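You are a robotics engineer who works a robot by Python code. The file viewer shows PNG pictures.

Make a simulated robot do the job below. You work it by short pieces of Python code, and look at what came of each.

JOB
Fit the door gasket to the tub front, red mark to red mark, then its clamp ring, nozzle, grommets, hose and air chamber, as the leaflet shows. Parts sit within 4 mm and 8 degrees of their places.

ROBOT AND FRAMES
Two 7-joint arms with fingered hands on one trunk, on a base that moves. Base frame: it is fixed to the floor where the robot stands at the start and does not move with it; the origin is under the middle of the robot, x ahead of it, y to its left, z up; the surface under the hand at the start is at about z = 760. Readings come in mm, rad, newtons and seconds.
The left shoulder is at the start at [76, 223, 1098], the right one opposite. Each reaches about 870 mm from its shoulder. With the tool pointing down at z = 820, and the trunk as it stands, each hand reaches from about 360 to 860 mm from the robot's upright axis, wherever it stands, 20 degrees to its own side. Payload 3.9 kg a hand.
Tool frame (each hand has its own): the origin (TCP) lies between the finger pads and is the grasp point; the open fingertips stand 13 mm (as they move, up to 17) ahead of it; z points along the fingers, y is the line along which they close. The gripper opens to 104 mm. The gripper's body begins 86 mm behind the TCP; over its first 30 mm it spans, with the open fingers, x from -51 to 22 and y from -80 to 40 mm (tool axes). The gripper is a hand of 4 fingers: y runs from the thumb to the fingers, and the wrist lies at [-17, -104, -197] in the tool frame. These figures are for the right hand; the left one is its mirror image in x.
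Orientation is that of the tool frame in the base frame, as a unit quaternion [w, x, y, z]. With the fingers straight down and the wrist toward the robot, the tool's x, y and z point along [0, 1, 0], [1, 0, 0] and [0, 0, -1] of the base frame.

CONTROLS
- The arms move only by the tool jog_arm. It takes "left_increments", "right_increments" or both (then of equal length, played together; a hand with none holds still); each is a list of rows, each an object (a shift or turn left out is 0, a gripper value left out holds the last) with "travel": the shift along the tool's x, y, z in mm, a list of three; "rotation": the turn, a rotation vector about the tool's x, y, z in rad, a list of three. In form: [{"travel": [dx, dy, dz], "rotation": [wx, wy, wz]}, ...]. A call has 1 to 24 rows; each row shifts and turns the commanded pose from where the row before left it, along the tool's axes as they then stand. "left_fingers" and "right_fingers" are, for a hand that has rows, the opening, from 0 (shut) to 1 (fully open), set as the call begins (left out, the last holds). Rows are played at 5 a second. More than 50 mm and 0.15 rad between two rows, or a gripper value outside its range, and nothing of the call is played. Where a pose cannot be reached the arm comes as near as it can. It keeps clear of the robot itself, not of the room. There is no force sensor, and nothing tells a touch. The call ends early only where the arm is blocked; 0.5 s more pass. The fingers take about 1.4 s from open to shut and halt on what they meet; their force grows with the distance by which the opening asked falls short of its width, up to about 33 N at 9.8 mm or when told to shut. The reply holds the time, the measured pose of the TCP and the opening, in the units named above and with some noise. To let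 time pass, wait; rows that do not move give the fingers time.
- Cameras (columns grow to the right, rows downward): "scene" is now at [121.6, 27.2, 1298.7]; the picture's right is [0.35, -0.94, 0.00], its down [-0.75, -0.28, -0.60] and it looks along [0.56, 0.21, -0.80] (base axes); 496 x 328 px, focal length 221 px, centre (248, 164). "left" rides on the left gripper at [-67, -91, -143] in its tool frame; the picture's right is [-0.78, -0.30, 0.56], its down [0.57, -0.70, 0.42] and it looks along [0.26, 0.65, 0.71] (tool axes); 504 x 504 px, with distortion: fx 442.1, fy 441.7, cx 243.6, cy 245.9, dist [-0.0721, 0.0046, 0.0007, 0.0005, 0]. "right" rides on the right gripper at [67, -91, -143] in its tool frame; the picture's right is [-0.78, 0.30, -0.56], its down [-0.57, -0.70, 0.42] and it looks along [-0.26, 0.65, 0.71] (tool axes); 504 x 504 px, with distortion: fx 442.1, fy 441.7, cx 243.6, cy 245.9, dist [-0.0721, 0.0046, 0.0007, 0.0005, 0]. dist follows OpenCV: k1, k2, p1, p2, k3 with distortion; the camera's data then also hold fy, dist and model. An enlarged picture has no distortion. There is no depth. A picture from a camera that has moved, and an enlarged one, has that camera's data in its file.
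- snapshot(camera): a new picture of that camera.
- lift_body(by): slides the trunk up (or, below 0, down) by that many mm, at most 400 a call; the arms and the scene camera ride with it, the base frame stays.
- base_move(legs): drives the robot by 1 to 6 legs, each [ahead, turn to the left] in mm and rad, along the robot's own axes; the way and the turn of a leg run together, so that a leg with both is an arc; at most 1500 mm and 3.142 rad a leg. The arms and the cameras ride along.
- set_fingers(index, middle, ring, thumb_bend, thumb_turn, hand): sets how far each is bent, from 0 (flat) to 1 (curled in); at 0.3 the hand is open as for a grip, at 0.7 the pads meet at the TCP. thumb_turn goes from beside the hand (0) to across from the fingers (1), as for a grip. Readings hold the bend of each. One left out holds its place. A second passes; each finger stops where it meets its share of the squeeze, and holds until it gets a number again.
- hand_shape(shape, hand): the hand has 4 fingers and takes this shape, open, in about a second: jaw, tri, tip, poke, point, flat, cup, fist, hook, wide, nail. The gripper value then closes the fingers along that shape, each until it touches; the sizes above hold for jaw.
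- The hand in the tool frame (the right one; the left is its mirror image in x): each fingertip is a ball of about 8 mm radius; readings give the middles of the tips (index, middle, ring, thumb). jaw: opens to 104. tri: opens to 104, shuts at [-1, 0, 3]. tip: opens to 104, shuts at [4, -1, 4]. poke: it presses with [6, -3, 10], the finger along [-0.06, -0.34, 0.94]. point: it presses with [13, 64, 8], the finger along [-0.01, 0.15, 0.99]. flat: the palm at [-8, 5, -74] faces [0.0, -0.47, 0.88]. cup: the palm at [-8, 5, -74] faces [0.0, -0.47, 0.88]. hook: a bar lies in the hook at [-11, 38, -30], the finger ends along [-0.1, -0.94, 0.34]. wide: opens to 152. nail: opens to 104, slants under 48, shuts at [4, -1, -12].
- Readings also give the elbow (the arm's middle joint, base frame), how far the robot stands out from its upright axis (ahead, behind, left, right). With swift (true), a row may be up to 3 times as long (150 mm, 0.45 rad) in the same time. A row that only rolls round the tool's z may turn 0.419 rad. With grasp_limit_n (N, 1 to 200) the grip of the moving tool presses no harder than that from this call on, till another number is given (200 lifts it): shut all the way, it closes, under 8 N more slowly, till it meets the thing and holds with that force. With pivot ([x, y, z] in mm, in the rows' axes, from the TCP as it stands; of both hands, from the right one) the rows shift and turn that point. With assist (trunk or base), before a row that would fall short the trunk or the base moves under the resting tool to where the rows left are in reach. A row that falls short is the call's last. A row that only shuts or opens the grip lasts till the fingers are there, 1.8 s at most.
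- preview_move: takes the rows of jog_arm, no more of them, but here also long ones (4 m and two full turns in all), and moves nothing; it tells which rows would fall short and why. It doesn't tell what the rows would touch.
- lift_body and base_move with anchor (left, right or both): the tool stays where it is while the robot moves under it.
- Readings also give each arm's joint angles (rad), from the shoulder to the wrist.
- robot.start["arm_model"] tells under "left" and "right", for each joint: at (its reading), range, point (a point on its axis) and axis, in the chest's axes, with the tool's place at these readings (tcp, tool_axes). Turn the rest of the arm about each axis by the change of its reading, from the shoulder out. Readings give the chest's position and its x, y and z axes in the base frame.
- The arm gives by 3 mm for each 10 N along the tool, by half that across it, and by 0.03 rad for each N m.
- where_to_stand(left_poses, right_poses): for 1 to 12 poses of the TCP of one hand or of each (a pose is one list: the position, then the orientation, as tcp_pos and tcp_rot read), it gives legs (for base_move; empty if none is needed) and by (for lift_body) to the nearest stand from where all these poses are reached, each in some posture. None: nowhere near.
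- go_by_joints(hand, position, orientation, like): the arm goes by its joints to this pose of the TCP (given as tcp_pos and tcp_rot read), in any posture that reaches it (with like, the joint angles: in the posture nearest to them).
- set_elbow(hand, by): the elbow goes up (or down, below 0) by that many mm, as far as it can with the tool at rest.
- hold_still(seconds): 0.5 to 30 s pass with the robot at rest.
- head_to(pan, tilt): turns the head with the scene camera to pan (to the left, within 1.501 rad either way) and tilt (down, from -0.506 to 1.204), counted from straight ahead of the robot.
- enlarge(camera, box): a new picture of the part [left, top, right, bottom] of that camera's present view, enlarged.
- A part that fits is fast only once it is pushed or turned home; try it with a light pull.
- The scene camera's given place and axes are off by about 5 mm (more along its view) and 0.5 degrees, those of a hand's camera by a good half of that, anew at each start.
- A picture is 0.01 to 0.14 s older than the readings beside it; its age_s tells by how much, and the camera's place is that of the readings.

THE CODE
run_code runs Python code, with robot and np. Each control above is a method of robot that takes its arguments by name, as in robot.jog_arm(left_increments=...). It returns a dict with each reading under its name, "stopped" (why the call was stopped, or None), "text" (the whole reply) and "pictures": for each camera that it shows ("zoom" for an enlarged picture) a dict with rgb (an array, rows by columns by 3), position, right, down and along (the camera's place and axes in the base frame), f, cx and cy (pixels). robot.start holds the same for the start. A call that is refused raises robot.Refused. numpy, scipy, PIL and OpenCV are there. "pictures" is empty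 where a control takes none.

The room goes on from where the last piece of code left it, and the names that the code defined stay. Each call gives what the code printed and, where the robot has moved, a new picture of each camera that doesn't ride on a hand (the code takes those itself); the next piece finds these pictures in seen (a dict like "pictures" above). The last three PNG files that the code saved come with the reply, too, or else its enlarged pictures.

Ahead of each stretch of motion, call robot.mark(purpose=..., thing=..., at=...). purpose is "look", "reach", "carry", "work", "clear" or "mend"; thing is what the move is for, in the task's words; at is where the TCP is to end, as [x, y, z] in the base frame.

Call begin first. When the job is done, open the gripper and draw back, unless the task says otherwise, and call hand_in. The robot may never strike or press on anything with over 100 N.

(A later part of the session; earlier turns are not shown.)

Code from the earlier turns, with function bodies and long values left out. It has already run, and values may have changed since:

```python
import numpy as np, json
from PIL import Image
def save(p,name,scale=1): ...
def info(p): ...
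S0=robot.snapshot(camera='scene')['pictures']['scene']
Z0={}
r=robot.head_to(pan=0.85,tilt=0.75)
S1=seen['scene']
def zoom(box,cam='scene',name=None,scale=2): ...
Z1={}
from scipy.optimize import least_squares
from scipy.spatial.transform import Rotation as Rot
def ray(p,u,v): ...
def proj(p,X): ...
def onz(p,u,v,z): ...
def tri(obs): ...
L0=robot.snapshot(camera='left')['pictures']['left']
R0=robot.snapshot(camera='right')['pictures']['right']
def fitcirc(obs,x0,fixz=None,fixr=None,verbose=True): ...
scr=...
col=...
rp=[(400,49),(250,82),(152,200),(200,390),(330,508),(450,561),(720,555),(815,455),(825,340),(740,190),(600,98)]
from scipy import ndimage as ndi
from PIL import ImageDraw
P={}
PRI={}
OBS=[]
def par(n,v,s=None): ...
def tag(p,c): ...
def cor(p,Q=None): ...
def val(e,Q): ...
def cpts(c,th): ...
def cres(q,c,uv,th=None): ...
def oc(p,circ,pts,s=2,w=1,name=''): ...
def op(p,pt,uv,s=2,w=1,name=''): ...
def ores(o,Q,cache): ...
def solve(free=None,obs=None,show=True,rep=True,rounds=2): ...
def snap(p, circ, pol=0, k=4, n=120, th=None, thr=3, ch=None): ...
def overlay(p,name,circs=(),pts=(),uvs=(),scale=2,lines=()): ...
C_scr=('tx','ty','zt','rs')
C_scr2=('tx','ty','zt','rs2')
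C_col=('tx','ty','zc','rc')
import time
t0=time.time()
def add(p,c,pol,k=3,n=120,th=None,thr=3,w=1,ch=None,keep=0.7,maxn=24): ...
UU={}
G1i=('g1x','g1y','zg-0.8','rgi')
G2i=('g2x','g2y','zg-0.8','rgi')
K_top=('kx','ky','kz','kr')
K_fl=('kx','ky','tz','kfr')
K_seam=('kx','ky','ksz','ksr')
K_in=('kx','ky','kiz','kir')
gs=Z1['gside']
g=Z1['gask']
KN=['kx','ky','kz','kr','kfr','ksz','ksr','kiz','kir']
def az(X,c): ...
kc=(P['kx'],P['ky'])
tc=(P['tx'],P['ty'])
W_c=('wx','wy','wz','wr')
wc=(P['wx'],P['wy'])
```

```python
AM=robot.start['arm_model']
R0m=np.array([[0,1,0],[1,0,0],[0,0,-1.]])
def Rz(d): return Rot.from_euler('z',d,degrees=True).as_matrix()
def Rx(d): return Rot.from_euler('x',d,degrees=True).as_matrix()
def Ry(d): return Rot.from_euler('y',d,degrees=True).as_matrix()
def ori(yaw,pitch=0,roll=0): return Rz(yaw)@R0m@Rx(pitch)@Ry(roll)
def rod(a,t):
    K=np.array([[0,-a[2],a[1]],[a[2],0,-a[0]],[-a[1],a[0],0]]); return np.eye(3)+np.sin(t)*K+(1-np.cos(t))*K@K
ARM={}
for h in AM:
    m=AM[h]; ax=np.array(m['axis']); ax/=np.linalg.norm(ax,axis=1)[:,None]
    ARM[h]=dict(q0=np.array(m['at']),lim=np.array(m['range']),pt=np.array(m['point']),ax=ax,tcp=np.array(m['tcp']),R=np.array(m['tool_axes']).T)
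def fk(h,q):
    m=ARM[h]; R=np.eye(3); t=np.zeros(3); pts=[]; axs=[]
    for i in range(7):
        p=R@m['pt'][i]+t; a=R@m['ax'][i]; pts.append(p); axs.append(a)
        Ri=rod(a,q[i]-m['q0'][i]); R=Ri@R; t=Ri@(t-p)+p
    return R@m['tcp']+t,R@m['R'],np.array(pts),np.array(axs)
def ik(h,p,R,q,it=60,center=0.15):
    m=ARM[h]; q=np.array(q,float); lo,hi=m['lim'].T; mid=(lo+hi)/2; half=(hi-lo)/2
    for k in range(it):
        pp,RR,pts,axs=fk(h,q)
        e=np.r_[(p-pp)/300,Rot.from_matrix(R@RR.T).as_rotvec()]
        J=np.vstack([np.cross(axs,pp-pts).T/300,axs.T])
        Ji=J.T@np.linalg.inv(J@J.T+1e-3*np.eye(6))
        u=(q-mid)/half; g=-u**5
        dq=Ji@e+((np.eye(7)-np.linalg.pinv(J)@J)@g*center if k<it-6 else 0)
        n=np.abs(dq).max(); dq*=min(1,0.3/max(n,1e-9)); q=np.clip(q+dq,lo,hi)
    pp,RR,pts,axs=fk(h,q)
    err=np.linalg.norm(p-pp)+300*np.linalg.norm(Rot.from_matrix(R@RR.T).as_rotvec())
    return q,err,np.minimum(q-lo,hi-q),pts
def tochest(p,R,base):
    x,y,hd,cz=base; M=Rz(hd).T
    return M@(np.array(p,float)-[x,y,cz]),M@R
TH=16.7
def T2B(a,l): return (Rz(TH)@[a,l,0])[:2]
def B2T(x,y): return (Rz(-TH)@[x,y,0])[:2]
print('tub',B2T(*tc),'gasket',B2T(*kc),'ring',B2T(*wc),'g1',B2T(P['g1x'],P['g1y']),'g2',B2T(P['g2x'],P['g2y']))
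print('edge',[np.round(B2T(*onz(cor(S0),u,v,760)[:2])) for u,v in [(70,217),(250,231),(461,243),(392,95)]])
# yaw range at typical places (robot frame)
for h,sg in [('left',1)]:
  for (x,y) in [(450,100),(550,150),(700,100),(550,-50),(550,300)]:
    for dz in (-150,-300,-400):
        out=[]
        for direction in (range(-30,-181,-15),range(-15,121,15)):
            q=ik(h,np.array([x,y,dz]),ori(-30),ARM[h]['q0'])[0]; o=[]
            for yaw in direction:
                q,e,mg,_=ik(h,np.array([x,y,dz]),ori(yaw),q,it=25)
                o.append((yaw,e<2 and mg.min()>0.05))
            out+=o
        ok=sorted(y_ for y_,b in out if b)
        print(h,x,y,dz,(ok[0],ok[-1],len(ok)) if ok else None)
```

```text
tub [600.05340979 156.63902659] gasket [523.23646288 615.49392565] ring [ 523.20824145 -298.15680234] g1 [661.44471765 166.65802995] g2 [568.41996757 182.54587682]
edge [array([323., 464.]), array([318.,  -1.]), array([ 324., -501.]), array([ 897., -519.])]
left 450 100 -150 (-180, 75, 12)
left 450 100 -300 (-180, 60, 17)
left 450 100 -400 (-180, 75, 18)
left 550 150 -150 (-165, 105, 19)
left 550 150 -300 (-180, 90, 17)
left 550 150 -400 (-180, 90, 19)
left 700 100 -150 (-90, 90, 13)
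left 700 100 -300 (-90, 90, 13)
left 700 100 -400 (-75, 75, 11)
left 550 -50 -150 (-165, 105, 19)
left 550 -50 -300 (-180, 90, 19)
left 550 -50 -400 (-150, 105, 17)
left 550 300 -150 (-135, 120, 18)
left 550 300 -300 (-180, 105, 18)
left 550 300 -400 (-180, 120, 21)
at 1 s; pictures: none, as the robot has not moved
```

```python
def u2(d): return np.array([np.cos(np.radians(d)),np.sin(np.radians(d)),0.])
QN={'left':ik('left',np.array([550,150,-300.]),ori(-60),ARM['left']['q0'],it=100)[0]}
QN['right']=ik('right',np.array([550,-150,-300.]),ori(60),ARM['right']['q0'],it=100)[0]
print(QN, fk('left',QN['left'])[2].round(), fk('right',QN['right'])[2].round())
def marg(h,p,R,base,q=None):
    pc,Rc=tochest(p,R,base); q,e,mg,pts=ik(h,pc,Rc,QN[h] if q is None else q,it=25)
    m=min(mg[[0,1,2,4,5,6]].min(),(q[3]-0.45),mg[3])
    return (m if e<2 else -e/100),q,pts
KC=np.array([*kc,0]); TC=np.array([*tc,0])
def pair(c,z,thL,r=126,pitch=0):
    return {'left':(c+r*u2(thL)+[0,0,z],ori(thL-180,pitch)),'right':(c-r*u2(thL)+[0,0,z],ori(thL,pitch))}
# robot-frame feasibility: object at distance D, bearing b, hands' line turned by off
t0=time.time()
for D in (540,600):
  for dz in (-230,-330):
    for b in (0,-15,-25):
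        row=[]
        for off in (10,20,30,40,50):
            pr=pair(D*u2(b),dz,90+off)
            row.append([round(marg(h,*pr[h],(0,0,0,0))[0],2) for h in pr])
        print(D,dz,b,row)
print(time.time()-t0)
print([np.round(onz(cor(S0),u,v,z)) for u,v in [(232,291),(295,312)] for z in (150,300)])
```

```text
{'left': array([ 0.49861191,  0.95543992, -0.57571827,  1.97376599,  1.24500453,
       -1.11285838, -0.2541411 ]), 'right': array([ 0.67154972,  1.04115462, -0.72469184,  1.56104238, -1.5587263 ,
        0.98973957, -3.00197   ])} [[  70.  153.    0.]
 [  80.  222.    3.]
 [ 113.  290.  -40.]
 [ 216.  437. -138.]
 [ 310.  375. -133.]
 [ 512.  249. -103.]
 [ 529.  220. -147.]] [[  70. -154.    0.]
 [  83. -222.    4.]
 [ 122. -293.  -26.]
 [ 241. -443.  -99.]
 [ 349. -413. -113.]
 [ 523. -249.  -99.]
 [ 540. -220. -143.]]
540 -230 0 [[np.float64(0.48), np.float64(-5.1)], [np.float64(0.33), np.float64(-6.25)], [np.float64(0.2), np.float64(-7.44)], [np.float64(0.09), np.float64(-7.95)], [np.float64(0.02), np.float64(-8.52)]]
540 -230 -15 [[np.float64(0.49), np.float64(-5.95)], [np.float64(0.36), np.float64(-7.23)], [np.float64(0.26), np.float64(-8.1)], [np.float64(0.21), np.float64(-8.66)], [np.float64(0.19), np.float64(-9.14)]]
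540 -230 -25 [[np.float64(0.52), np.float64(-6.53)], [np.float64(0.41), np.float64(-7.86)], [np.float64(0.35), np.float64(-8.66)], [np.float64(0.32), np.float64(-9.17)], [np.float64(0.34), np.float64(-9.63)]]
540 -330 0 [[np.float64(0.58), np.float64(-5.76)], [np.float64(0.43), np.float64(-7.29)], [np.float64(0.31), np.float64(-7.83)], [np.float64(0.22), np.float64(-8.34)], [np.float64(0.17), np.float64(-9.02)]]
540 -330 -15 [[np.float64(0.59), np.float64(-6.69)], [np.float64(0.47), np.float64(-7.97)], [np.float64(0.39), np.float64(-8.46)], [np.float64(0.35), np.float64(-8.95)], [np.float64(0.34), np.float64(-9.4)]]
540 -330 -25 [[np.float64(0.63), np.float64(-7.33)], [np.float64(0.54), np.float64(-8.42)], [np.float64(0.48), np.float64(-8.89)], [np.float64(0.47), np.float64(-9.42)], [np.float64(0.49), np.float64(-9.91)]]
600 -230 0 [[np.float64(0.71), np.float64(-6.31)], [np.float64(0.57), np.float64(-7.16)], [np.float64(0.42), np.float64(-7.79)], [np.float64(0.31), np.float64(-8.47)], [np.float64(0.22), np.float64(-8.81)]]
600 -230 -15 [[np.float64(0.75), np.float64(-7.34)], [np.float64(0.6), np.float64(-7.87)], [np.float64(0.49), np.float64(-8.44)], [np.float64(0.42), np.float64(-9.02)], [np.float64(0.39), np.float64(-9.82)]]
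600 -230 -25 [[np.float64(0.78), np.float64(-7.88)], [np.float64(0.66), np.float64(-8.37)], [np.float64(0.58), np.float64(-8.96)], [np.float64(0.54), np.float64(-9.57)], [np.float64(0.54), np.float64(-10.03)]]
600 -330 0 [[np.float64(0.83), np.float64(-7.01)], [np.float64(0.67), np.float64(-7.67)], [np.float64(0.53), np.float64(-8.21)], [np.float64(0.42), np.float64(-8.97)], [np.float64(0.35), np.float64(-9.42)]]
600 -330 -15 [[np.float64(0.85), np.float64(-7.74)], [np.float64(0.71), np.float64(-8.3)], [np.float64(0.61), np.float64(-8.83)], [np.float64(0.55), np.float64(-9.19)], [np.float64(0.53), np.float64(-9.84)]]
600 -330 -25 [[np.float64(0.78), np.float64(-8.25)], [np.float64(0.78), np.float64(-8.73)], [np.float64(0.7), np.float64(-9.24)], [np.float64(0.68), np.float64(-9.82)], [np.float64(0.62), np.float64(-10.22)]]
2.561175584793091
[array([225., 147., 150.]), array([211., 131., 300.]), array([ 248., -137.,  150.]), array([ 232., -116.,  300.])]
at 1 s; pictures: none, as the robot has not moved
```

```python
np.set_printoptions(precision=2,suppress=True,linewidth=170,legacy='1.25')
QN['right']=ik('right',np.array([550,-150,-300.]),ori(60),QN['left'],it=100)[0]; print(QN)
for D in (540,600,650):
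  for dz in (-230,-330):
    for b in (0,-15,-25):
        row=[]
        for off in (10,20,30,40,50):
            pr=pair(D*u2(b),dz,90+off)
            row.append([round(float(marg(h,*pr[h],(0,0,0,0))[0]),2) for h in pr])
        print(D,dz,b,row)
```

```text
{'left': array([ 0.5 ,  0.96, -0.58,  1.97,  1.25, -1.11, -0.25]), 'right': array([ 0.56,  1.04, -0.67,  1.98,  1.3 , -1.03, -0.23])}
540 -230 0 [[0.48, 0.59], [0.33, 0.48], [0.2, 0.37], [0.09, 0.26], [0.02, -0.09]]
540 -230 -15 [[0.49, 0.48], [0.36, 0.37], [0.26, 0.27], [0.21, 0.18], [0.19, 0.08]]
540 -230 -25 [[0.52, 0.41], [0.41, 0.3], [0.35, 0.21], [0.32, 0.13], [0.34, 0.06]]
540 -330 0 [[0.58, 0.7], [0.43, 0.58], [0.31, 0.46], [0.22, 0.3], [0.17, -0.2]]
540 -330 -15 [[0.59, 0.59], [0.47, 0.47], [0.39, 0.37], [0.35, 0.27], [0.34, 0.13]]
540 -330 -25 [[0.63, 0.52], [0.54, 0.41], [0.48, 0.31], [0.47, 0.23], [0.49, 0.15]]
600 -230 0 [[0.71, 0.53], [0.57, 0.41], [0.42, 0.03], [0.31, -0.42], [0.22, -0.77]]
600 -230 -15 [[0.75, 0.4], [0.6, 0.28], [0.49, 0.15], [0.42, -0.22], [0.39, -0.49]]
600 -230 -25 [[0.78, 0.31], [0.66, 0.2], [0.58, 0.09], [0.54, -0.13], [0.54, -0.31]]
600 -330 0 [[0.83, 0.63], [0.67, 0.41], [0.53, -0.2], [0.42, -0.58], [0.35, -0.9]]
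600 -330 -15 [[0.85, 0.5], [0.71, 0.37], [0.61, -0.09], [0.55, -0.38], [0.53, -0.64]]
600 -330 -25 [[0.78, 0.42], [0.78, 0.3], [0.7, -0.07], [0.68, -0.26], [0.62, -0.45]]
650 -230 0 [[0.68, 0.46], [0.76, -0.16], [0.63, -0.59], [0.5, -0.99], [0.4, -1.32]]
650 -230 -15 [[0.78, 0.32], [0.81, -0.16], [0.7, -0.54], [0.62, -0.85], [0.58, -1.1]]
650 -230 -25 [[0.73, 0.22], [0.76, -0.14], [0.74, -0.43], [0.7, -0.67], [0.63, -0.87]]
650 -330 0 [[0.8, 0.24], [0.89, -0.36], [0.73, -0.74], [0.61, -1.13], [0.53, -1.45]]
650 -330 -15 [[0.85, 0.19], [0.89, -0.33], [0.81, -0.68], [0.74, -0.96], [0.71, -1.23]]
650 -330 -25 [[0.66, 0.11], [0.69, -0.28], [0.67, -0.57], [0.63, -0.8], [0.56, -0.99]]
at 1 s; pictures: none, as the robot has not moved
```

```python
Z1['lend']=tag(zoom([0,70,190,260],name='a.png'),'scene')
Z1['floor']=tag(zoom([130,180,360,328],name='b.png'),'scene')
save(S0,'c.png',2)
```

```text
at 1 s; pictures: a.png, b.png, c.png
```

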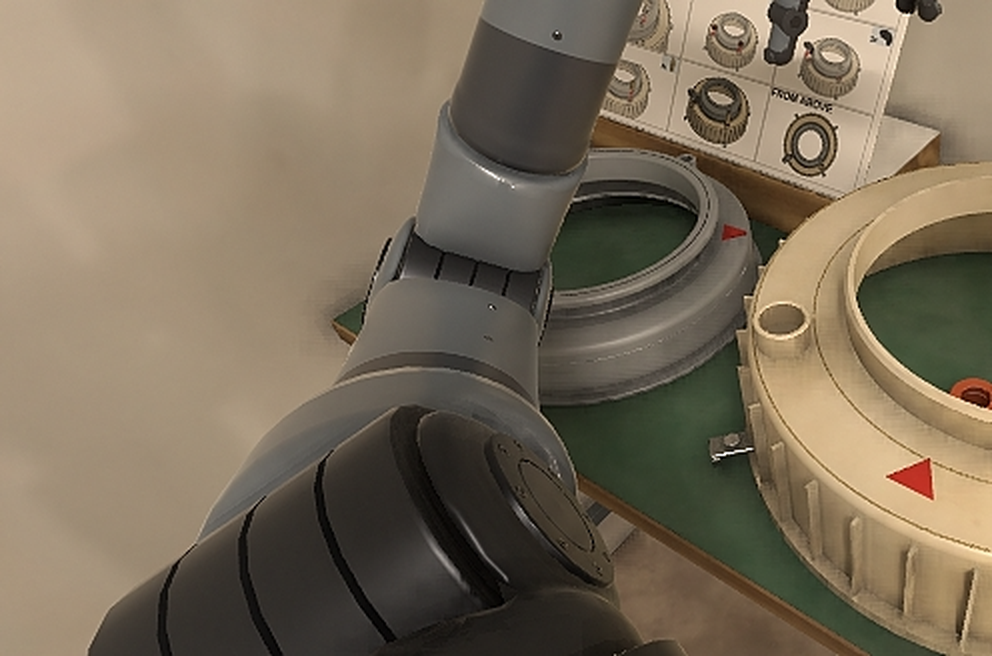

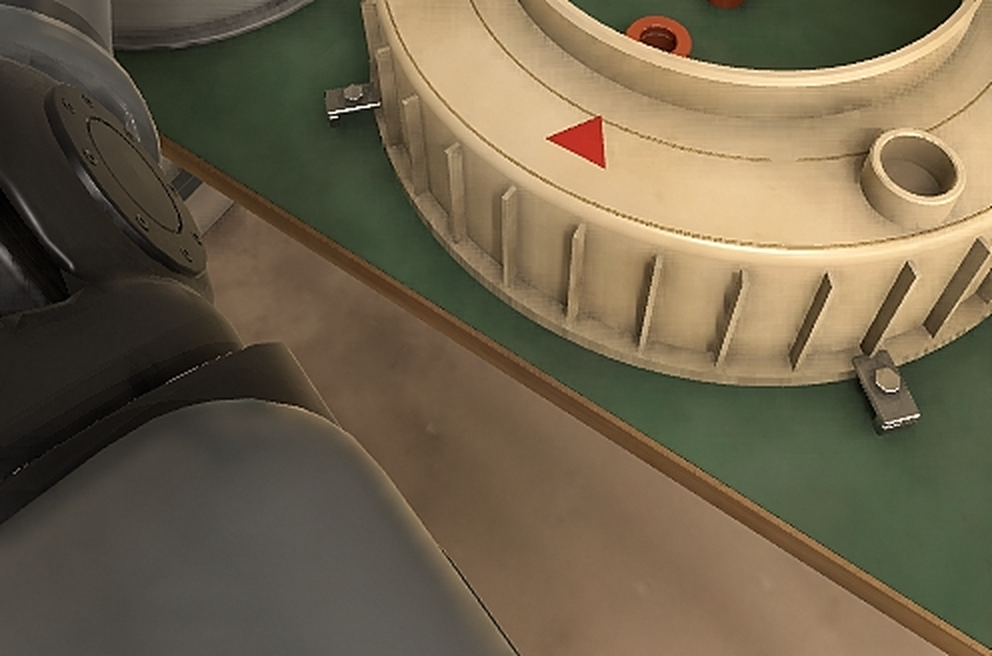

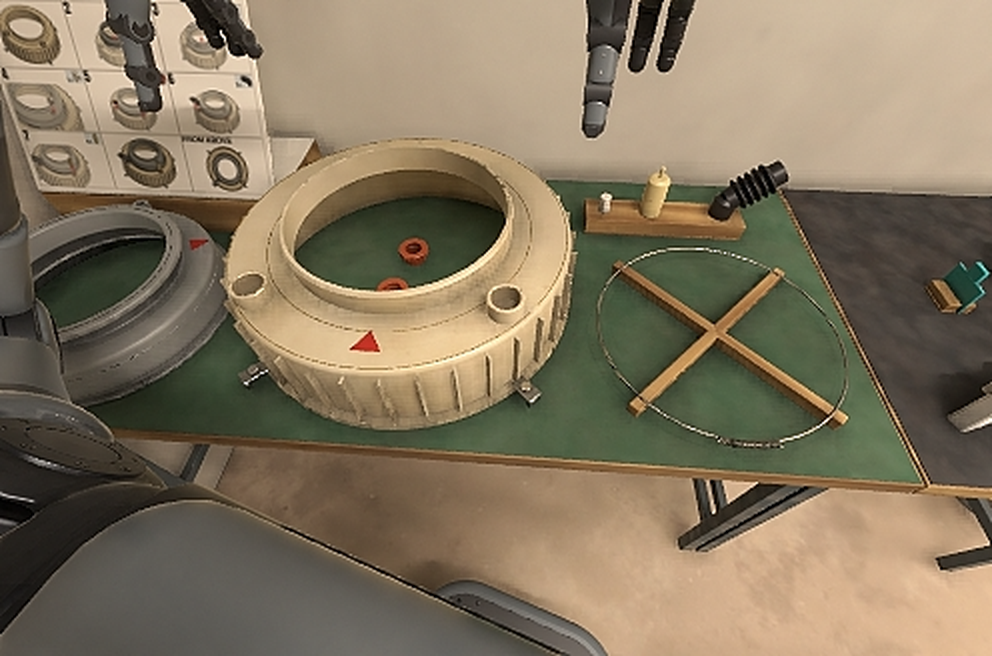

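```python
def ctri(*obs): return tri([(cor(p),u/2,v/2) for p,u,v in obs])
def XT(X): return np.r_[B2T(X[0],X[1]),X[2]]
def conz(p,u,v,z,s=2): return onz(cor(p),u/s,v/s,z)
LP=[ctri((Z1['Ll'],547,507),(Z1['fin'],836,156)),ctri((Z1['Ll'],866,702),(Z1['above'],108,452)),ctri((Z1['Ll'],158,943),(Z1['p47'],498,355))]
for X,e in LP: print(XT(X),e)
a,b,c=[x[0] for x in LP]; nL=np.cross(b-a,c-a); nL/=np.linalg.norm(nL); print('normal T',XT(nL))
def onplane(p,u,v,X0,n,s=2):
    o,d=ray(cor(p),u/s,v/s); return o+d*((X0-o)@n)/(d@n)
print('leaflet corners',[XT(onplane(Z1['leaf'],u,v,a,nL)) for u,v in [(788,110),(655,612),(360,42)]])
print('table left corner',XT(conz(Z1['lend'],332,322,760)),XT(conz(Z1['lend'],362,300,760)))
print('skirting',XT(conz(S0,212,490,0)),XT(conz(S0,232,450,0)),XT(conz(Z1['floor'],237,206,0)),XT(conz(Z1['floor'],205,237,0)))
print('leg foot right',XT(conz(S0,683,548,0)),XT(conz(S0,700,550,0)), 'left',XT(conz(S0,190,480,30)),XT(conz(S0,205,447,30)))
print('stand',XT(conz(Z1['gside'],752,303,760)),XT(conz(Z1['gside'],900,357,760)))
```

```text
[753.68 537.29 918.91] [0.51, 0.51]
[709.56 536.14 844.5 ] [0.68, 0.68]
[761.34 679.76 912.37] [0.68, 0.68]
normal T [ 0.86 -0.07 -0.51]
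leaflet corners [array([ 848.44,  391.55, 1099.01]), array([709.9 , 388.55, 865.26]), array([ 869.62,  706.26, 1091.76])]
table left corner [326.24 814.62 760.  ] [364.07 820.37 760.  ]
skirting [453.97 839.94   0.  ] [574.07 833.56   0.  ] [576.99 823.32   0.  ] [511.91 826.84   0.  ]
leg foot right [ 394.75 -483.47    0.  ] [ 393.02 -527.43    0.  ] left [469.1  895.89  30.  ] [567.09 898.74  30.  ]
stand [707.98 554.57 760.  ] [709.33 496.39 760.  ]
at 1 s; pictures: none, as the robot has not moved
```

```python
ST=dict(robot.start); ST.update({k:v for k,v in r.items() if k.startswith(('left_','right_','robot','chest'))}); LOG=[]
def upd(r):
    for k,v in r.items():
        if k not in('pictures','text'): ST[k]=v
    if r.get('stopped'): print('STOPPED:',r['stopped'])
    for c,p in r.get('pictures',{}).items():
        if c in('scene','left','right'): tag(p,c)
    LOG.append({k:v for k,v in r.items() if k!='pictures'}); return r
def pose(h):
    q=ST[h+'_tcp_rot']; return np.array(ST[h+'_tcp_pos'],float),Rot.from_quat([q[1],q[2],q[3],q[0]]).as_matrix()
def quat(R): q=Rot.from_matrix(R).as_quat(); return [float(q[3]),*map(float,q[:3])]
def ypr(R): return Rot.from_matrix(R@R0m.T).as_euler('ZYX',degrees=True)
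def show(hs=('left','right')):
    for h in hs:
        p,R=pose(h); print(h,p,'ypr',ypr(R),'w',ST[h+'_gripper_width'],'q',ST[h+'_joint angles'],'elbow',ST[h+'_elbow'])
    print('base',ST['robot x, y, heading'],'chest',ST['chest position'],'t',ST['time'])
def lerp(A,B,t): return A[0]+(B[0]-A[0])*t, A[1]@Rot.from_rotvec(Rot.from_matrix(A[1].T@B[1]).as_rotvec()*t).as_matrix()
def dense(W,blend=60):
    W=[(np.array(p,float),R) for p,R in W]; out=[W[0]]; cur=W[0]
    for i in range(1,len(W)):
        if i<len(W)-1:
            b=blend[i-1] if hasattr(blend,'__len__') else blend
            la=np.linalg.norm(W[i][0]-W[i-1][0])+1e-6; lb=np.linalg.norm(W[i+1][0]-W[i][0])+1e-6
            A=lerp(W[i],W[i-1],min(.5,b/la)); B=lerp(W[i],W[i+1],min(.5,b/lb))
            out+=[lerp(cur,A,t) for t in np.linspace(0,1,21)[1:]]
            out+=[lerp(lerp(A,W[i],t),lerp(W[i],B,t),t) for t in np.linspace(0,1,21)[1:]]; cur=B
        else: out+=[lerp(cur,W[i],t) for t in np.linspace(0,1,21)[1:]]
    return out
def cost(D,v,w): return np.r_[0,np.cumsum([max(np.linalg.norm(b[0]-a[0])/v,Rot.from_matrix(a[1].T@b[1]).magnitude()/w,1e-9) for a,b in zip(D,D[1:])])]
def prof(n):
    k=np.arange(n)+.5; m=min(2.5,n/2); s=np.minimum(1,np.minimum(k,n-k)/m); return np.r_[0,np.cumsum(s)]/s.sum()
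def nrows(c):
    n=1
    while np.diff(prof(n)).max()*c>1: n+=1
    return n
def samp(D,C,f):
    s=f*C[-1]; i=min(max(np.searchsorted(C,s)-1,0),len(D)-2); return lerp(D[i],D[i+1],np.clip((s-C[i])/(C[i+1]-C[i]),0,1))
def torows(S): return [dict(travel=[float(x) for x in a[1].T@(b[0]-a[0])],rotation=[float(x) for x in Rot.from_matrix(a[1].T@b[1]).as_rotvec()]) for a,b in zip(S,S[1:])]
def plan(v=45,w=0.14,blend=60,n=None,**hs):
    Ds={h:dense([pose(h)]+list(W),blend) for h,W in hs.items() if W is not None}; Cs={h:cost(D,v,w) for h,D in Ds.items()}
    n=n or max(nrows(C[-1]) for C in Cs.values())
    return {h:[samp(Ds[h],Cs[h],f) for f in prof(n)] for h in Ds}
def prev(S):
    a={h+'_increments':torows(s) for h,s in S.items()}
    if len(next(iter(a.values())))>24: a={h+'_increments':torows(s[::2]+([s[-1]] if len(s)%2==0 else [])) for h,s in S.items()}
    r=robot.preview_move(**a); print(len(next(iter(S.values())))-1,'rows:',r['text']); return r
def play(S,lf=None,rf=None,**kw):
    rows={h:torows(s) for h,s in S.items()}; n=len(next(iter(rows.values()))); k=int(np.ceil(n/24)); m=int(np.ceil(n/k))
    for i in range(0,n,m):
        a={h+'_increments':rows[h][i:i+m] for h in rows}
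        if lf is not None: a['left_fingers']=lf
        if rf is not None: a['right_fingers']=rf
        r=upd(robot.jog_arm(**a,**kw))
        if r.get('stopped'): print(r['text']); break
    for h,s in S.items():
        p,R=pose(h); print(h,'at',p,'miss',p-s[-1][0],'rot miss deg',np.degrees(Rot.from_matrix(R@s[-1][1].T).as_rotvec()),'w',ST[h+'_gripper_width'],'q',ST[h+'_joint angles'])
    return r
def pic(cam,box=None,name=None,scale=2):
    p=robot.snapshot(camera=cam)['pictures'][cam] if box is None else robot.enlarge(camera=cam,box=[float(b) for b in box])['pictures']['zoom']
    tag(p,cam); p['poses']={h:pose(h) for h in('left','right')}; p['tips']={h:np.array(ST[h+'_fingertips']) for h in('left','right')}
    if name: save(p,name,scale)
    return p
def picat(cam,X,half,name=None,scale=2,base=None):
    b=base or pic(cam); q=cor(b); H,W=b['rgb'].shape[:2]; c=proj(q,X)[0]; dep=(np.array(X)-q['position'])@q['along']
    hh=half*q['f']/dep; hw=hh*W/H; hh=min(hh,H/2); hw=min(hw,W/2)
    c=np.clip(c,[hw,hh],[W-hw,H-hh])
    return pic(cam,[c[0]-hw,c[1]-hh,c[0]+hw,c[1]+hh],name,scale)
show()
q=pic('scene',[380,0,496,160],'a.png')
print(proj(cor(q),R0['position'])*2)
q=pic('scene',[170,0,290,100],'b.png'); print(proj(cor(q),L0['position'])*2)
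```

```text
left [ 439.   443.5 1106.5] ypr [ 0.08 -0.    0.16] w 103.7 q [0.312, 1.105, 0.628, 2.143, 1.262, -2.009, 0.354] elbow [157.2, 482.5, 998.5]
right [ 500.7   69.7 1124.4] ypr [0. 0. 0.] w 103.7 q [1.874, 0.723, -1.075, 1.571, -1.792, 1.689, -1.923] elbow [348.0, -277.8, 1241.4]
base [1.3, 0.3, -0.0] chest [0.5, 0.3, 1096.8] t 0.0
[[733.16  50.15]]
[[495.21  70.88]]
at 1 s; pictures: a.png, b.png
```

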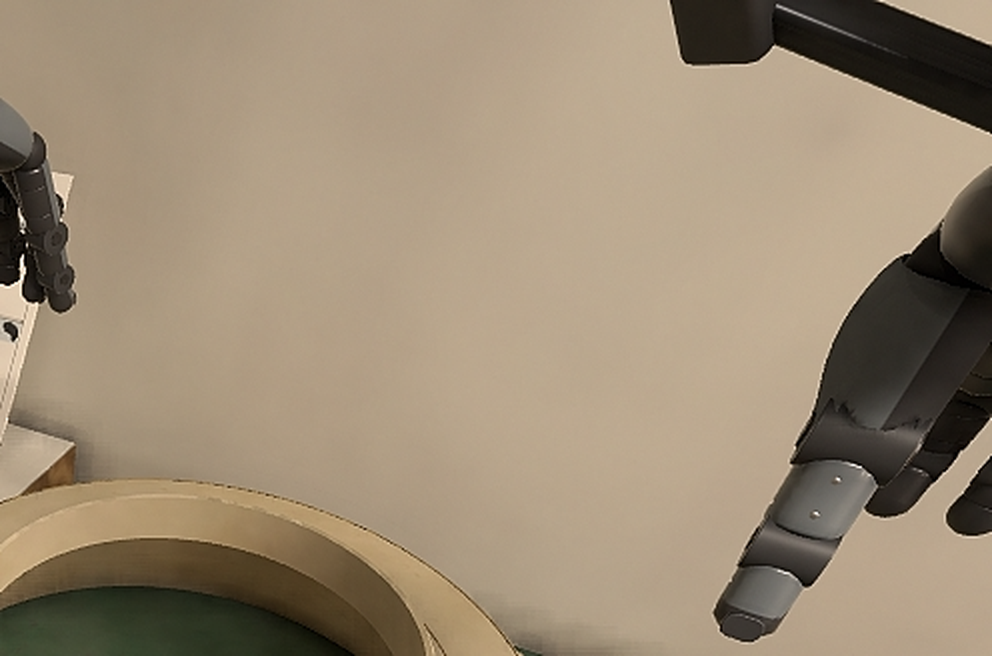

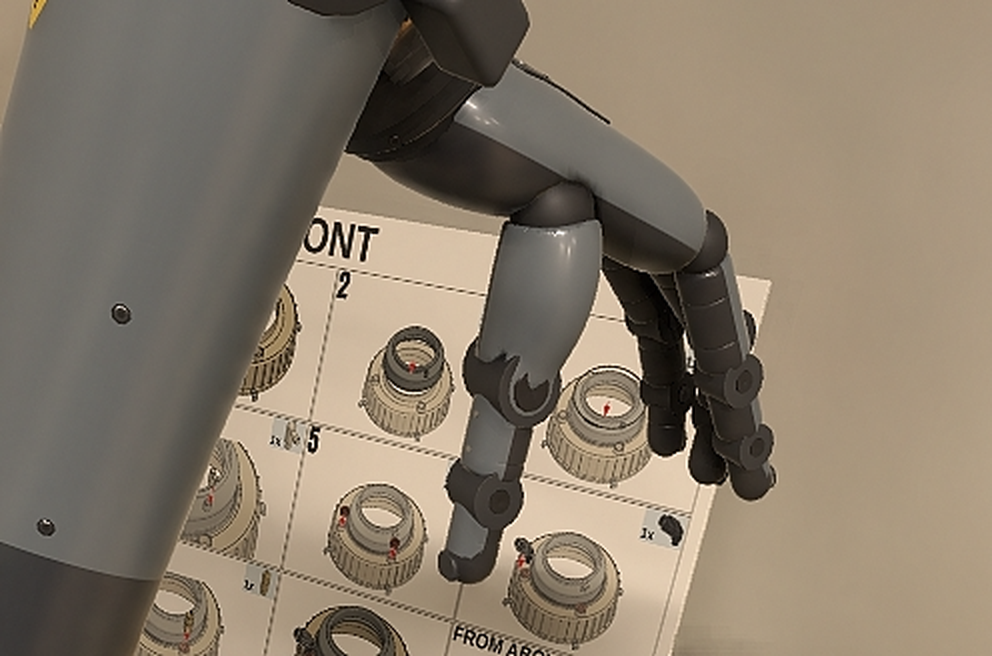

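```python
robot.mark(purpose='reach',thing='grommets inside the tub front',at=[492,338,1010])
upd(robot.lift_body(by=60))
upd(robot.base_move(legs=[[0,0.6]]))
r=upd(robot.head_to(pan=0.0,tilt=0.85))
show()
def basenow():
    c=ST['chest position']; ax=np.array(ST['chest axes']); return (c[0],c[1],np.degrees(np.arctan2(ax[0][1],ax[0][0])),c[2])
print(basenow(), ST['stands out'])
for h in('left','right'):
    p,R=pose(h); pc,Rc=tochest(p,R,basenow()); print(fk(h,np.array(ST[h+'_joint angles']))[0]-pc)
for z in (1020,785):
    m,q,pts=marg('right',[P['g2x'],P['g2y'],z],ori(125),basenow()); print(m,q,pts[3])
    m,q,pts=marg('left',[P['g1x'],P['g1y'],z],ori(-10),basenow()); print(m,q,pts[3])
```

```text
left [  97.6  615.7 1167.8] ypr [35.64  0.    0.  ] w 103.7 q [0.312, 1.11, 0.627, 2.142, 1.265, -2.007, 0.354] elbow [-155.2, 485.4, 1058.7]
right [ 366.3  347.1 1183.3] ypr [35.64  0.    0.  ] w 103.7 q [1.876, 0.723, -1.075, 1.569, -1.792, 1.689, -1.923] elbow [444.9, -21.7, 1303.1]
base [-2.2, -0.2, 0.62] chest [0.3, -0.2, 1157.0] t 6.6
(0.3, -0.2, 35.6242594359405, 1157.0) [578.0, 238.0, 559.0, 344.0]
[ 0.32 -0.72  0.39]
[ 0.58 -0.31  1.75]
0.6210350017194499 [ 1.2   0.71 -0.77  1.54  1.7  -1.39 -0.57] [ 351.79 -334.5   -33.93]
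0.7575392846387863 [ 1.27  0.45 -0.83  1.35  1.1  -1.25  0.22] [371.55 259.01 -43.34]
0.8915270628239027 [ 0.9   0.54 -0.91  1.35  1.49 -1.12 -0.84] [ 321.98 -312.16 -135.49]
0.6512017879185932 [ 0.96  0.27 -0.94  1.1   0.87 -0.88  0.08] [ 332.62  232.4  -145.96]
at 7 s; pictures: scene
```

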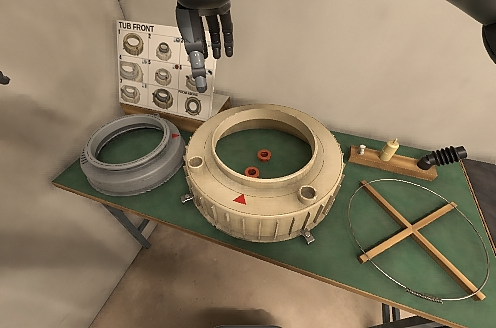

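```python
S2=tag(seen['scene'],'scene'); Z2={}
Z2['leaf']=pic('scene',[105,15,235,125],'a.png')
Z2['p3']=pic('scene',[168,33,213,63],'b.png')
Z2['gask']=pic('scene',[70,108,200,200],'c.png')
```

```text
at 7 s; pictures: a.png, b.png, c.png
```

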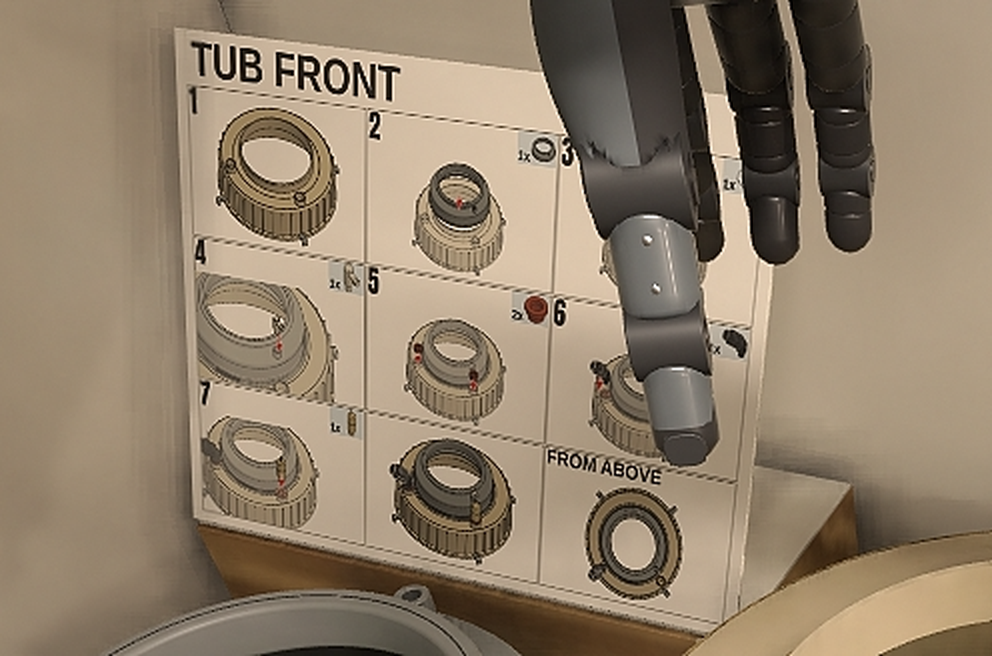

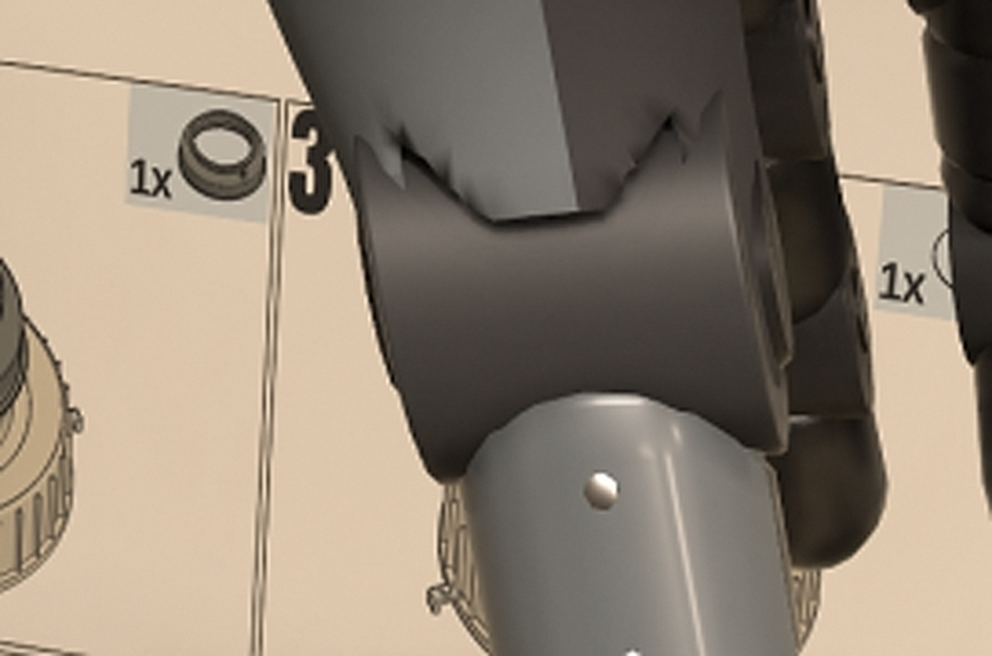

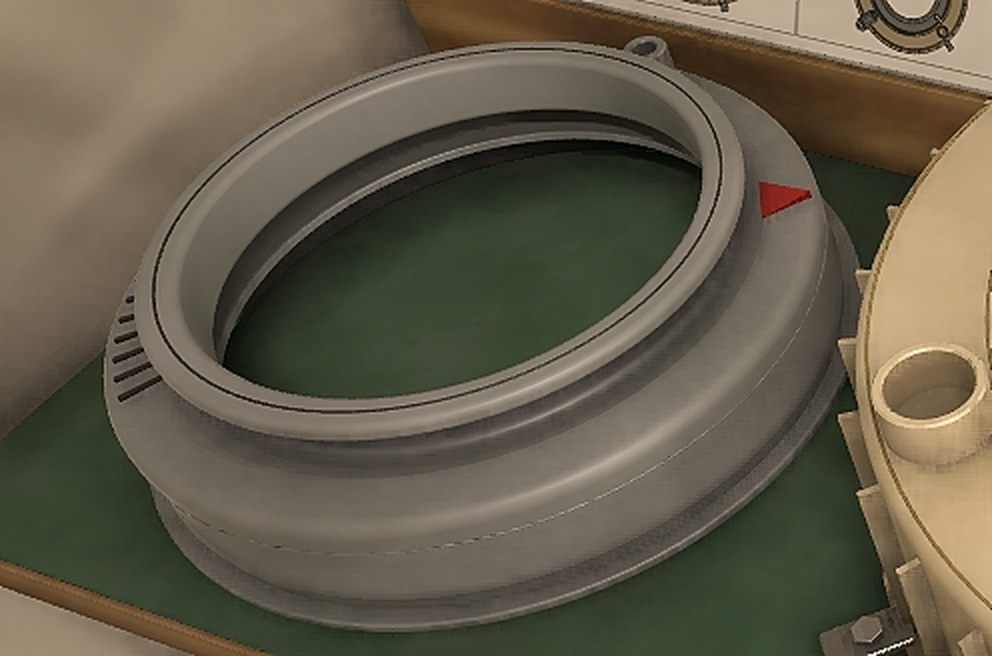

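```python
Z2['p4']=pic('scene',[112,56,157,86],'a.png')
Z2['above']=pic('scene',[170,90,215,120],'b.png')
Z2['hold']=pic('scene',[345,122,475,190],'c.png')
```

```text
at 7 s; pictures: a.png, b.png, c.png
```

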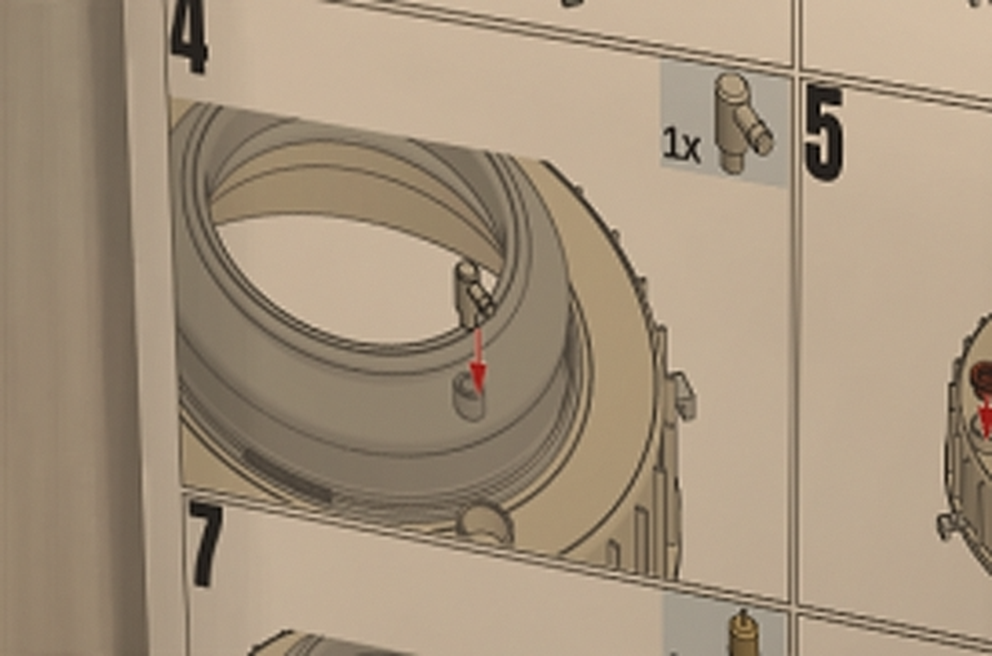

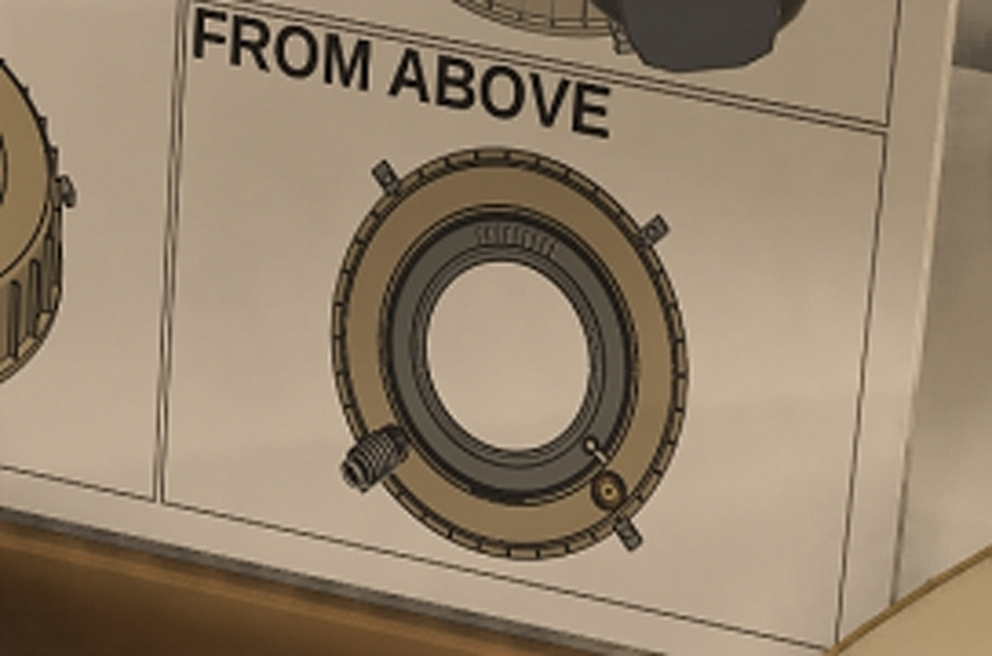

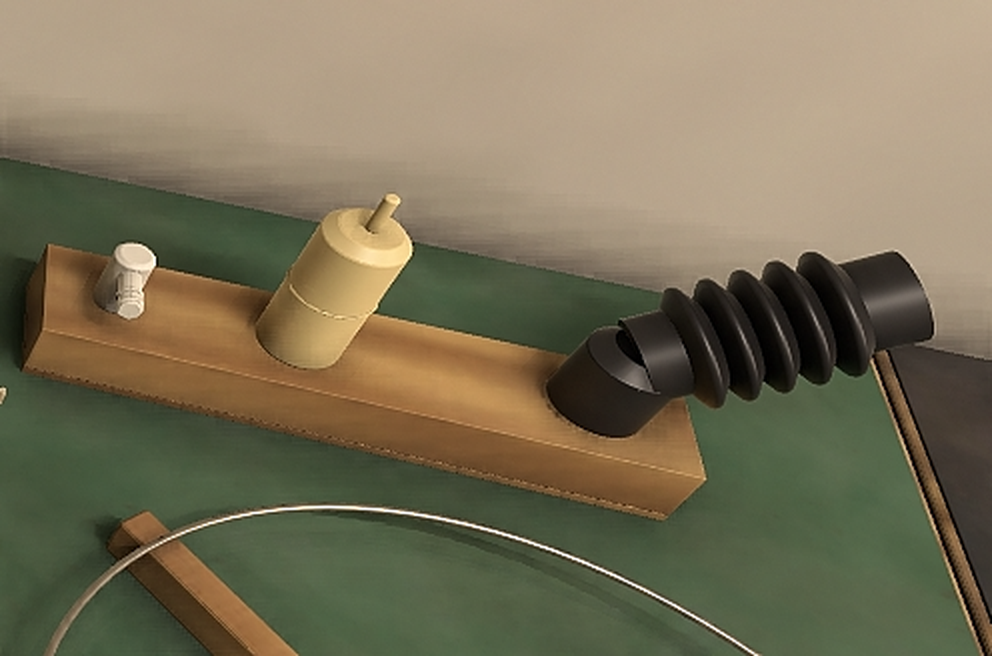

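```python
Z2['tub']=pic('scene',[178,98,350,250]); Z2['grom']=pic('scene',[236,144,282,180]); Z2['sockL']=pic('scene',[176,148,218,176]); Z2['sockR']=pic('scene',[286,178,328,206]); Z2['ring']=pic('scene',[340,172,496,310])
Z2['noz']=pic('scene',[346,138,382,162]); Z2['cham']=pic('scene',[366,134,412,164]); Z2['hose']=pic('scene',[412,138,472,178]); Z2['kmark']=pic('scene',[145,108,195,145]); Z2['mark']=pic('scene',[220,186,262,214])
SLi=('slx','sly','zs','rsi'); SRi=('srx','sry','zs','rsi')
u=[add(Z2['tub'],C_scr,'d',thr=1.2,th=(110,300)),add(Z2['tub'],C_scr2,'d',thr=1.2,th=(110,300)),add(Z2['tub'],C_col,1,thr=5)]
u2_=[add(Z2['grom'],G1i,1,k=8,n=40,thr=2,ch=(1,0,0)),add(Z2['grom'],G2i,1,k=8,n=40,thr=2,ch=(1,0,0))]
add(Z2['sockL'],SLi,1,k=8,n=40,thr=1.5); add(Z2['sockR'],SRi,1,k=8,n=40,thr=1.5)
u3=[add(Z2['gask'],K_top,'d',k=6,thr=2)]
OBS[:]=[o for o in OBS if not(o['e']==K_top and o['p'] is gs) and not(o['e']==W_c and o['p'] is Z0['ring'])]
add(gs,K_top,'d',k=5,thr=2); add(Z1['gask'],K_top,'d',k=4,thr=2,th=(-130,60))
G=Z2['gask']
oc(G,K_fl,[(152,495),(200,575),(300,620),(410,631),(550,606),(700,535),(800,452),(855,265)],w=.5)
oc(G,K_seam,[(200,524),(300,551),(400,551),(520,527),(640,478),(760,386),(825,280)],w=.5)
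oc(G,K_in,[(215,320),(245,243),(330,178),(450,127),(560,110),(650,123)],w=.5)
solve()
overlay(G,'a.png',[K_top,K_fl,K_seam,K_in],uvs=u3); overlay(Z2['grom'],'b.png',[G1i,G2i],uvs=u2_); save(Z2['kmark'],'c.png',2)
```

```text
scene_t0=4.2±0.8, scene_r0=-0.0033±0.0008, scene_t1=3.6±1.4, scene_r1=-0.0065±0.0016, scene_t2=4.1±1.3, scene_r2=0.0025±0.0016, left_t0=0.8±1.5, left_r0=-0.0015±0.0021, left_t1=1.3±1.5, left_r1=0.0018±0.0023, left_t2=-3.9±1.3, left_r2=0.0003±0.0026, right_t0=-0.0±1.6, right_r0=-0.0003±0.0028, right_t1=0.7±1.5, right_r1=-0.0003±0.0023, right_t2=-4.5±1.2, right_r2=0.0004±0.0028, tz=761.3±1.9, tx=528.1±1.2, ty=321.9±1.6, zt=881.1±1.8, rs=181.5±0.4, rs2=231.3±0.5, zc=915.1±1.7, rc=148.6±0.3, slx=351.1±1.0, sly=430.1±1.5, srx=439.3±1.1, sry=134.2±1.3, zs=903.7±1.9, rsi=17.9±0.1, rso=22.2±0.5, g1x=583.7±1.4, g1y=349.2±1.7, g2x=490.2±1.2, g2y=337.5±1.5, zg=786.1±1.9, rgi=13.3±0.1, rgo=24.0±300.0, rb=250.0±300.0, h1x=804.6±2.5, h1y=112.2±1.9, h1z=790.1±1.9, h2x=748.6±2.2, h2y=95.2±1.8, h3x=825.4±2.6, h3y=-162.6±2.2, kx=323.3±1.5, ky=735.9±2.3, kz=854.4±1.8, kr=127.2±0.4, kfr=176.0±0.6, ksz=805.4±2.1, ksr=166.4±0.9, kiz=822.6±1.9, kir=115.8±0.7, wx=497.8±74.6, wy=-3.7±116.4, wz=1020.3±206.3, wr=88.3±72.9
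scene ('h1x', 'h1y', 'h1z') 2 rms 1.12 mean 0.25
right ('h3x', 'h3y', 'tz') 2 rms 0.91 mean 0.65
scene ('kx', 'ky', 'tz', 'kfr') 5 rms 0.96 mean -0.02
scene ('kx', 'ky', 'ksz', 'ksr') 5 rms 0.95 mean 0.14
scene ('kx', 'ky', 'tz', 'kfr') 8 rms 1.00 mean 0.03
scene ('kx', 'ky', 'ksz', 'ksr') 7 rms 1.19 mean -0.23
scene ('kx', 'ky', 'kiz', 'kir') 6 rms 1.91 mean -0.53
at 7 s; pictures: a.png, b.png, c.png
```

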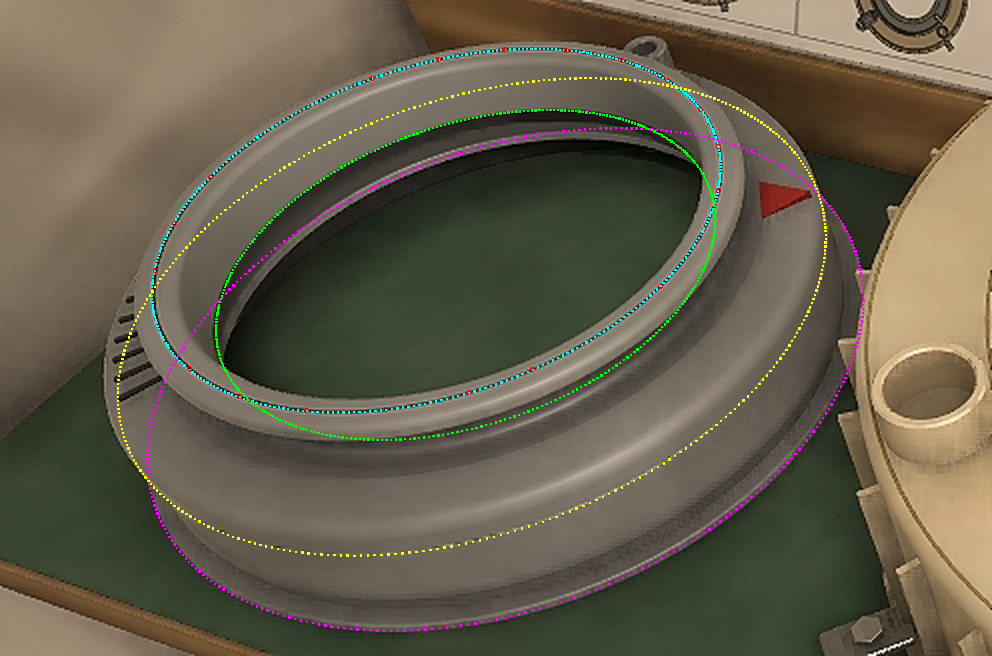

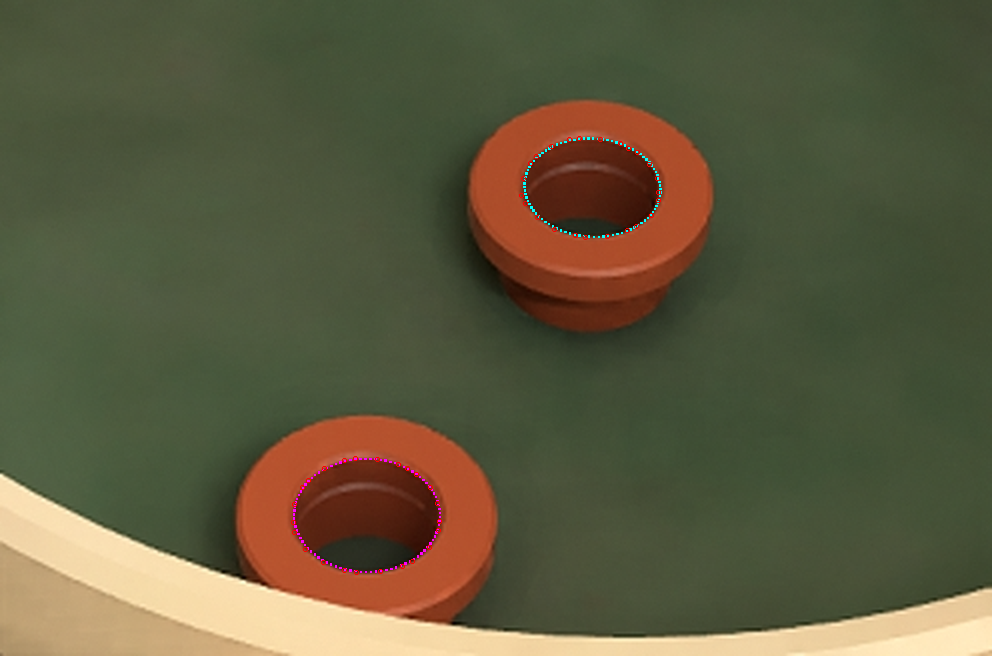

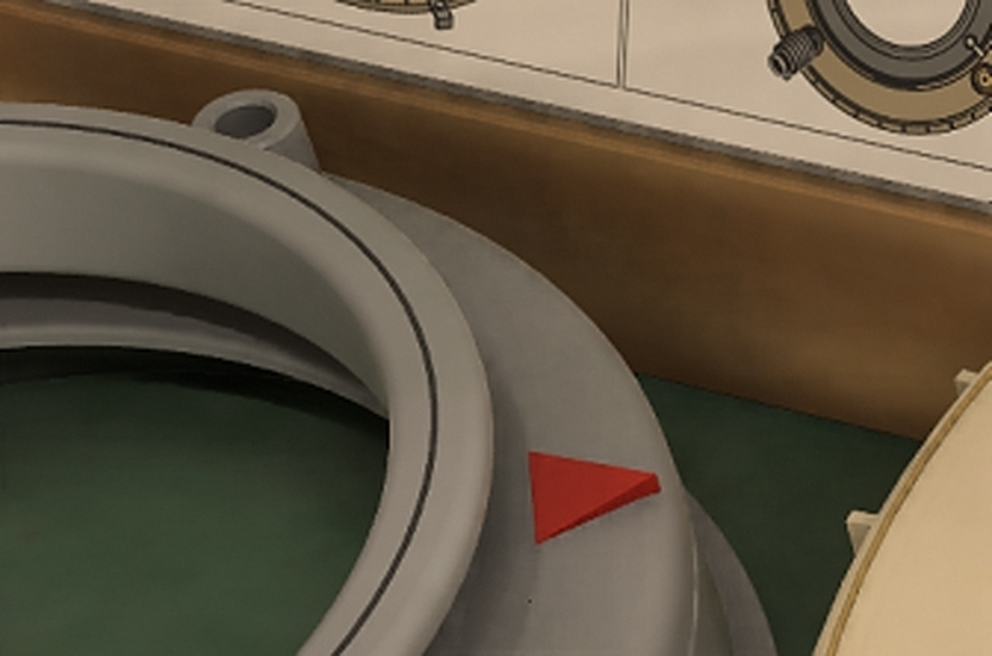

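```python
P.update(wx=586.,wy=-135.,wz=784.,wr=169.5); PRI['wz']=(784,5); PRI['wr']=(169.5,3)
g2=np.array([P['g2x'],P['g2y'],0]); g1=np.array([P['g1x'],P['g1y'],0])
tgt=g2+[6,-4,1020]
m,q,pts=marg('right',tgt,ori(125),basenow())
robot.mark(purpose='reach',thing='grommet (near one, inside the tub front)',at=[P['g2x'],P['g2y'],787])
try:
    r=upd(robot.go_by_joints(hand='right',position=[float(x) for x in tgt],orientation=quat(ori(125)),like=[float(x) for x in q])); print(r['text'][:200])
except robot.Refused as e: print('REFUSED',e)
show()
RA=pic('right',name='a.png',scale=1.5)
```

```text
time: 12.1
left_tcp_pos: [97.7, 615.7, 1167.8]
left_tcp_rot: [0.0, 0.457, 0.89, 0.0]
left_gripper_width: 103.7
left_shape: jaw
left_bend: [0.3, 0.3, 0.3, 0.3, 0.98]
left_fingertips: [[-11.5, 59.0, 2.7
left [  97.7  615.7 1167.8] ypr [35.64  0.    0.  ] w 103.7 q [0.307, 1.105, 0.628, 2.145, 1.262, -2.005, 0.353] elbow [-153.7, 486.7, 1061.3]
right [ 497.2  334.5 1020.2] ypr [124.91  -0.21   0.29] w 103.7 q [1.183, 0.712, -0.745, 1.543, 1.696, -1.401, -0.583] elbow [484.4, -69.1, 1118.8]
base [-2.2, -0.2, 0.62] chest [-1.4, -0.1, 1158.9] t 12.1
at 12 s; pictures: scene, a.png
```

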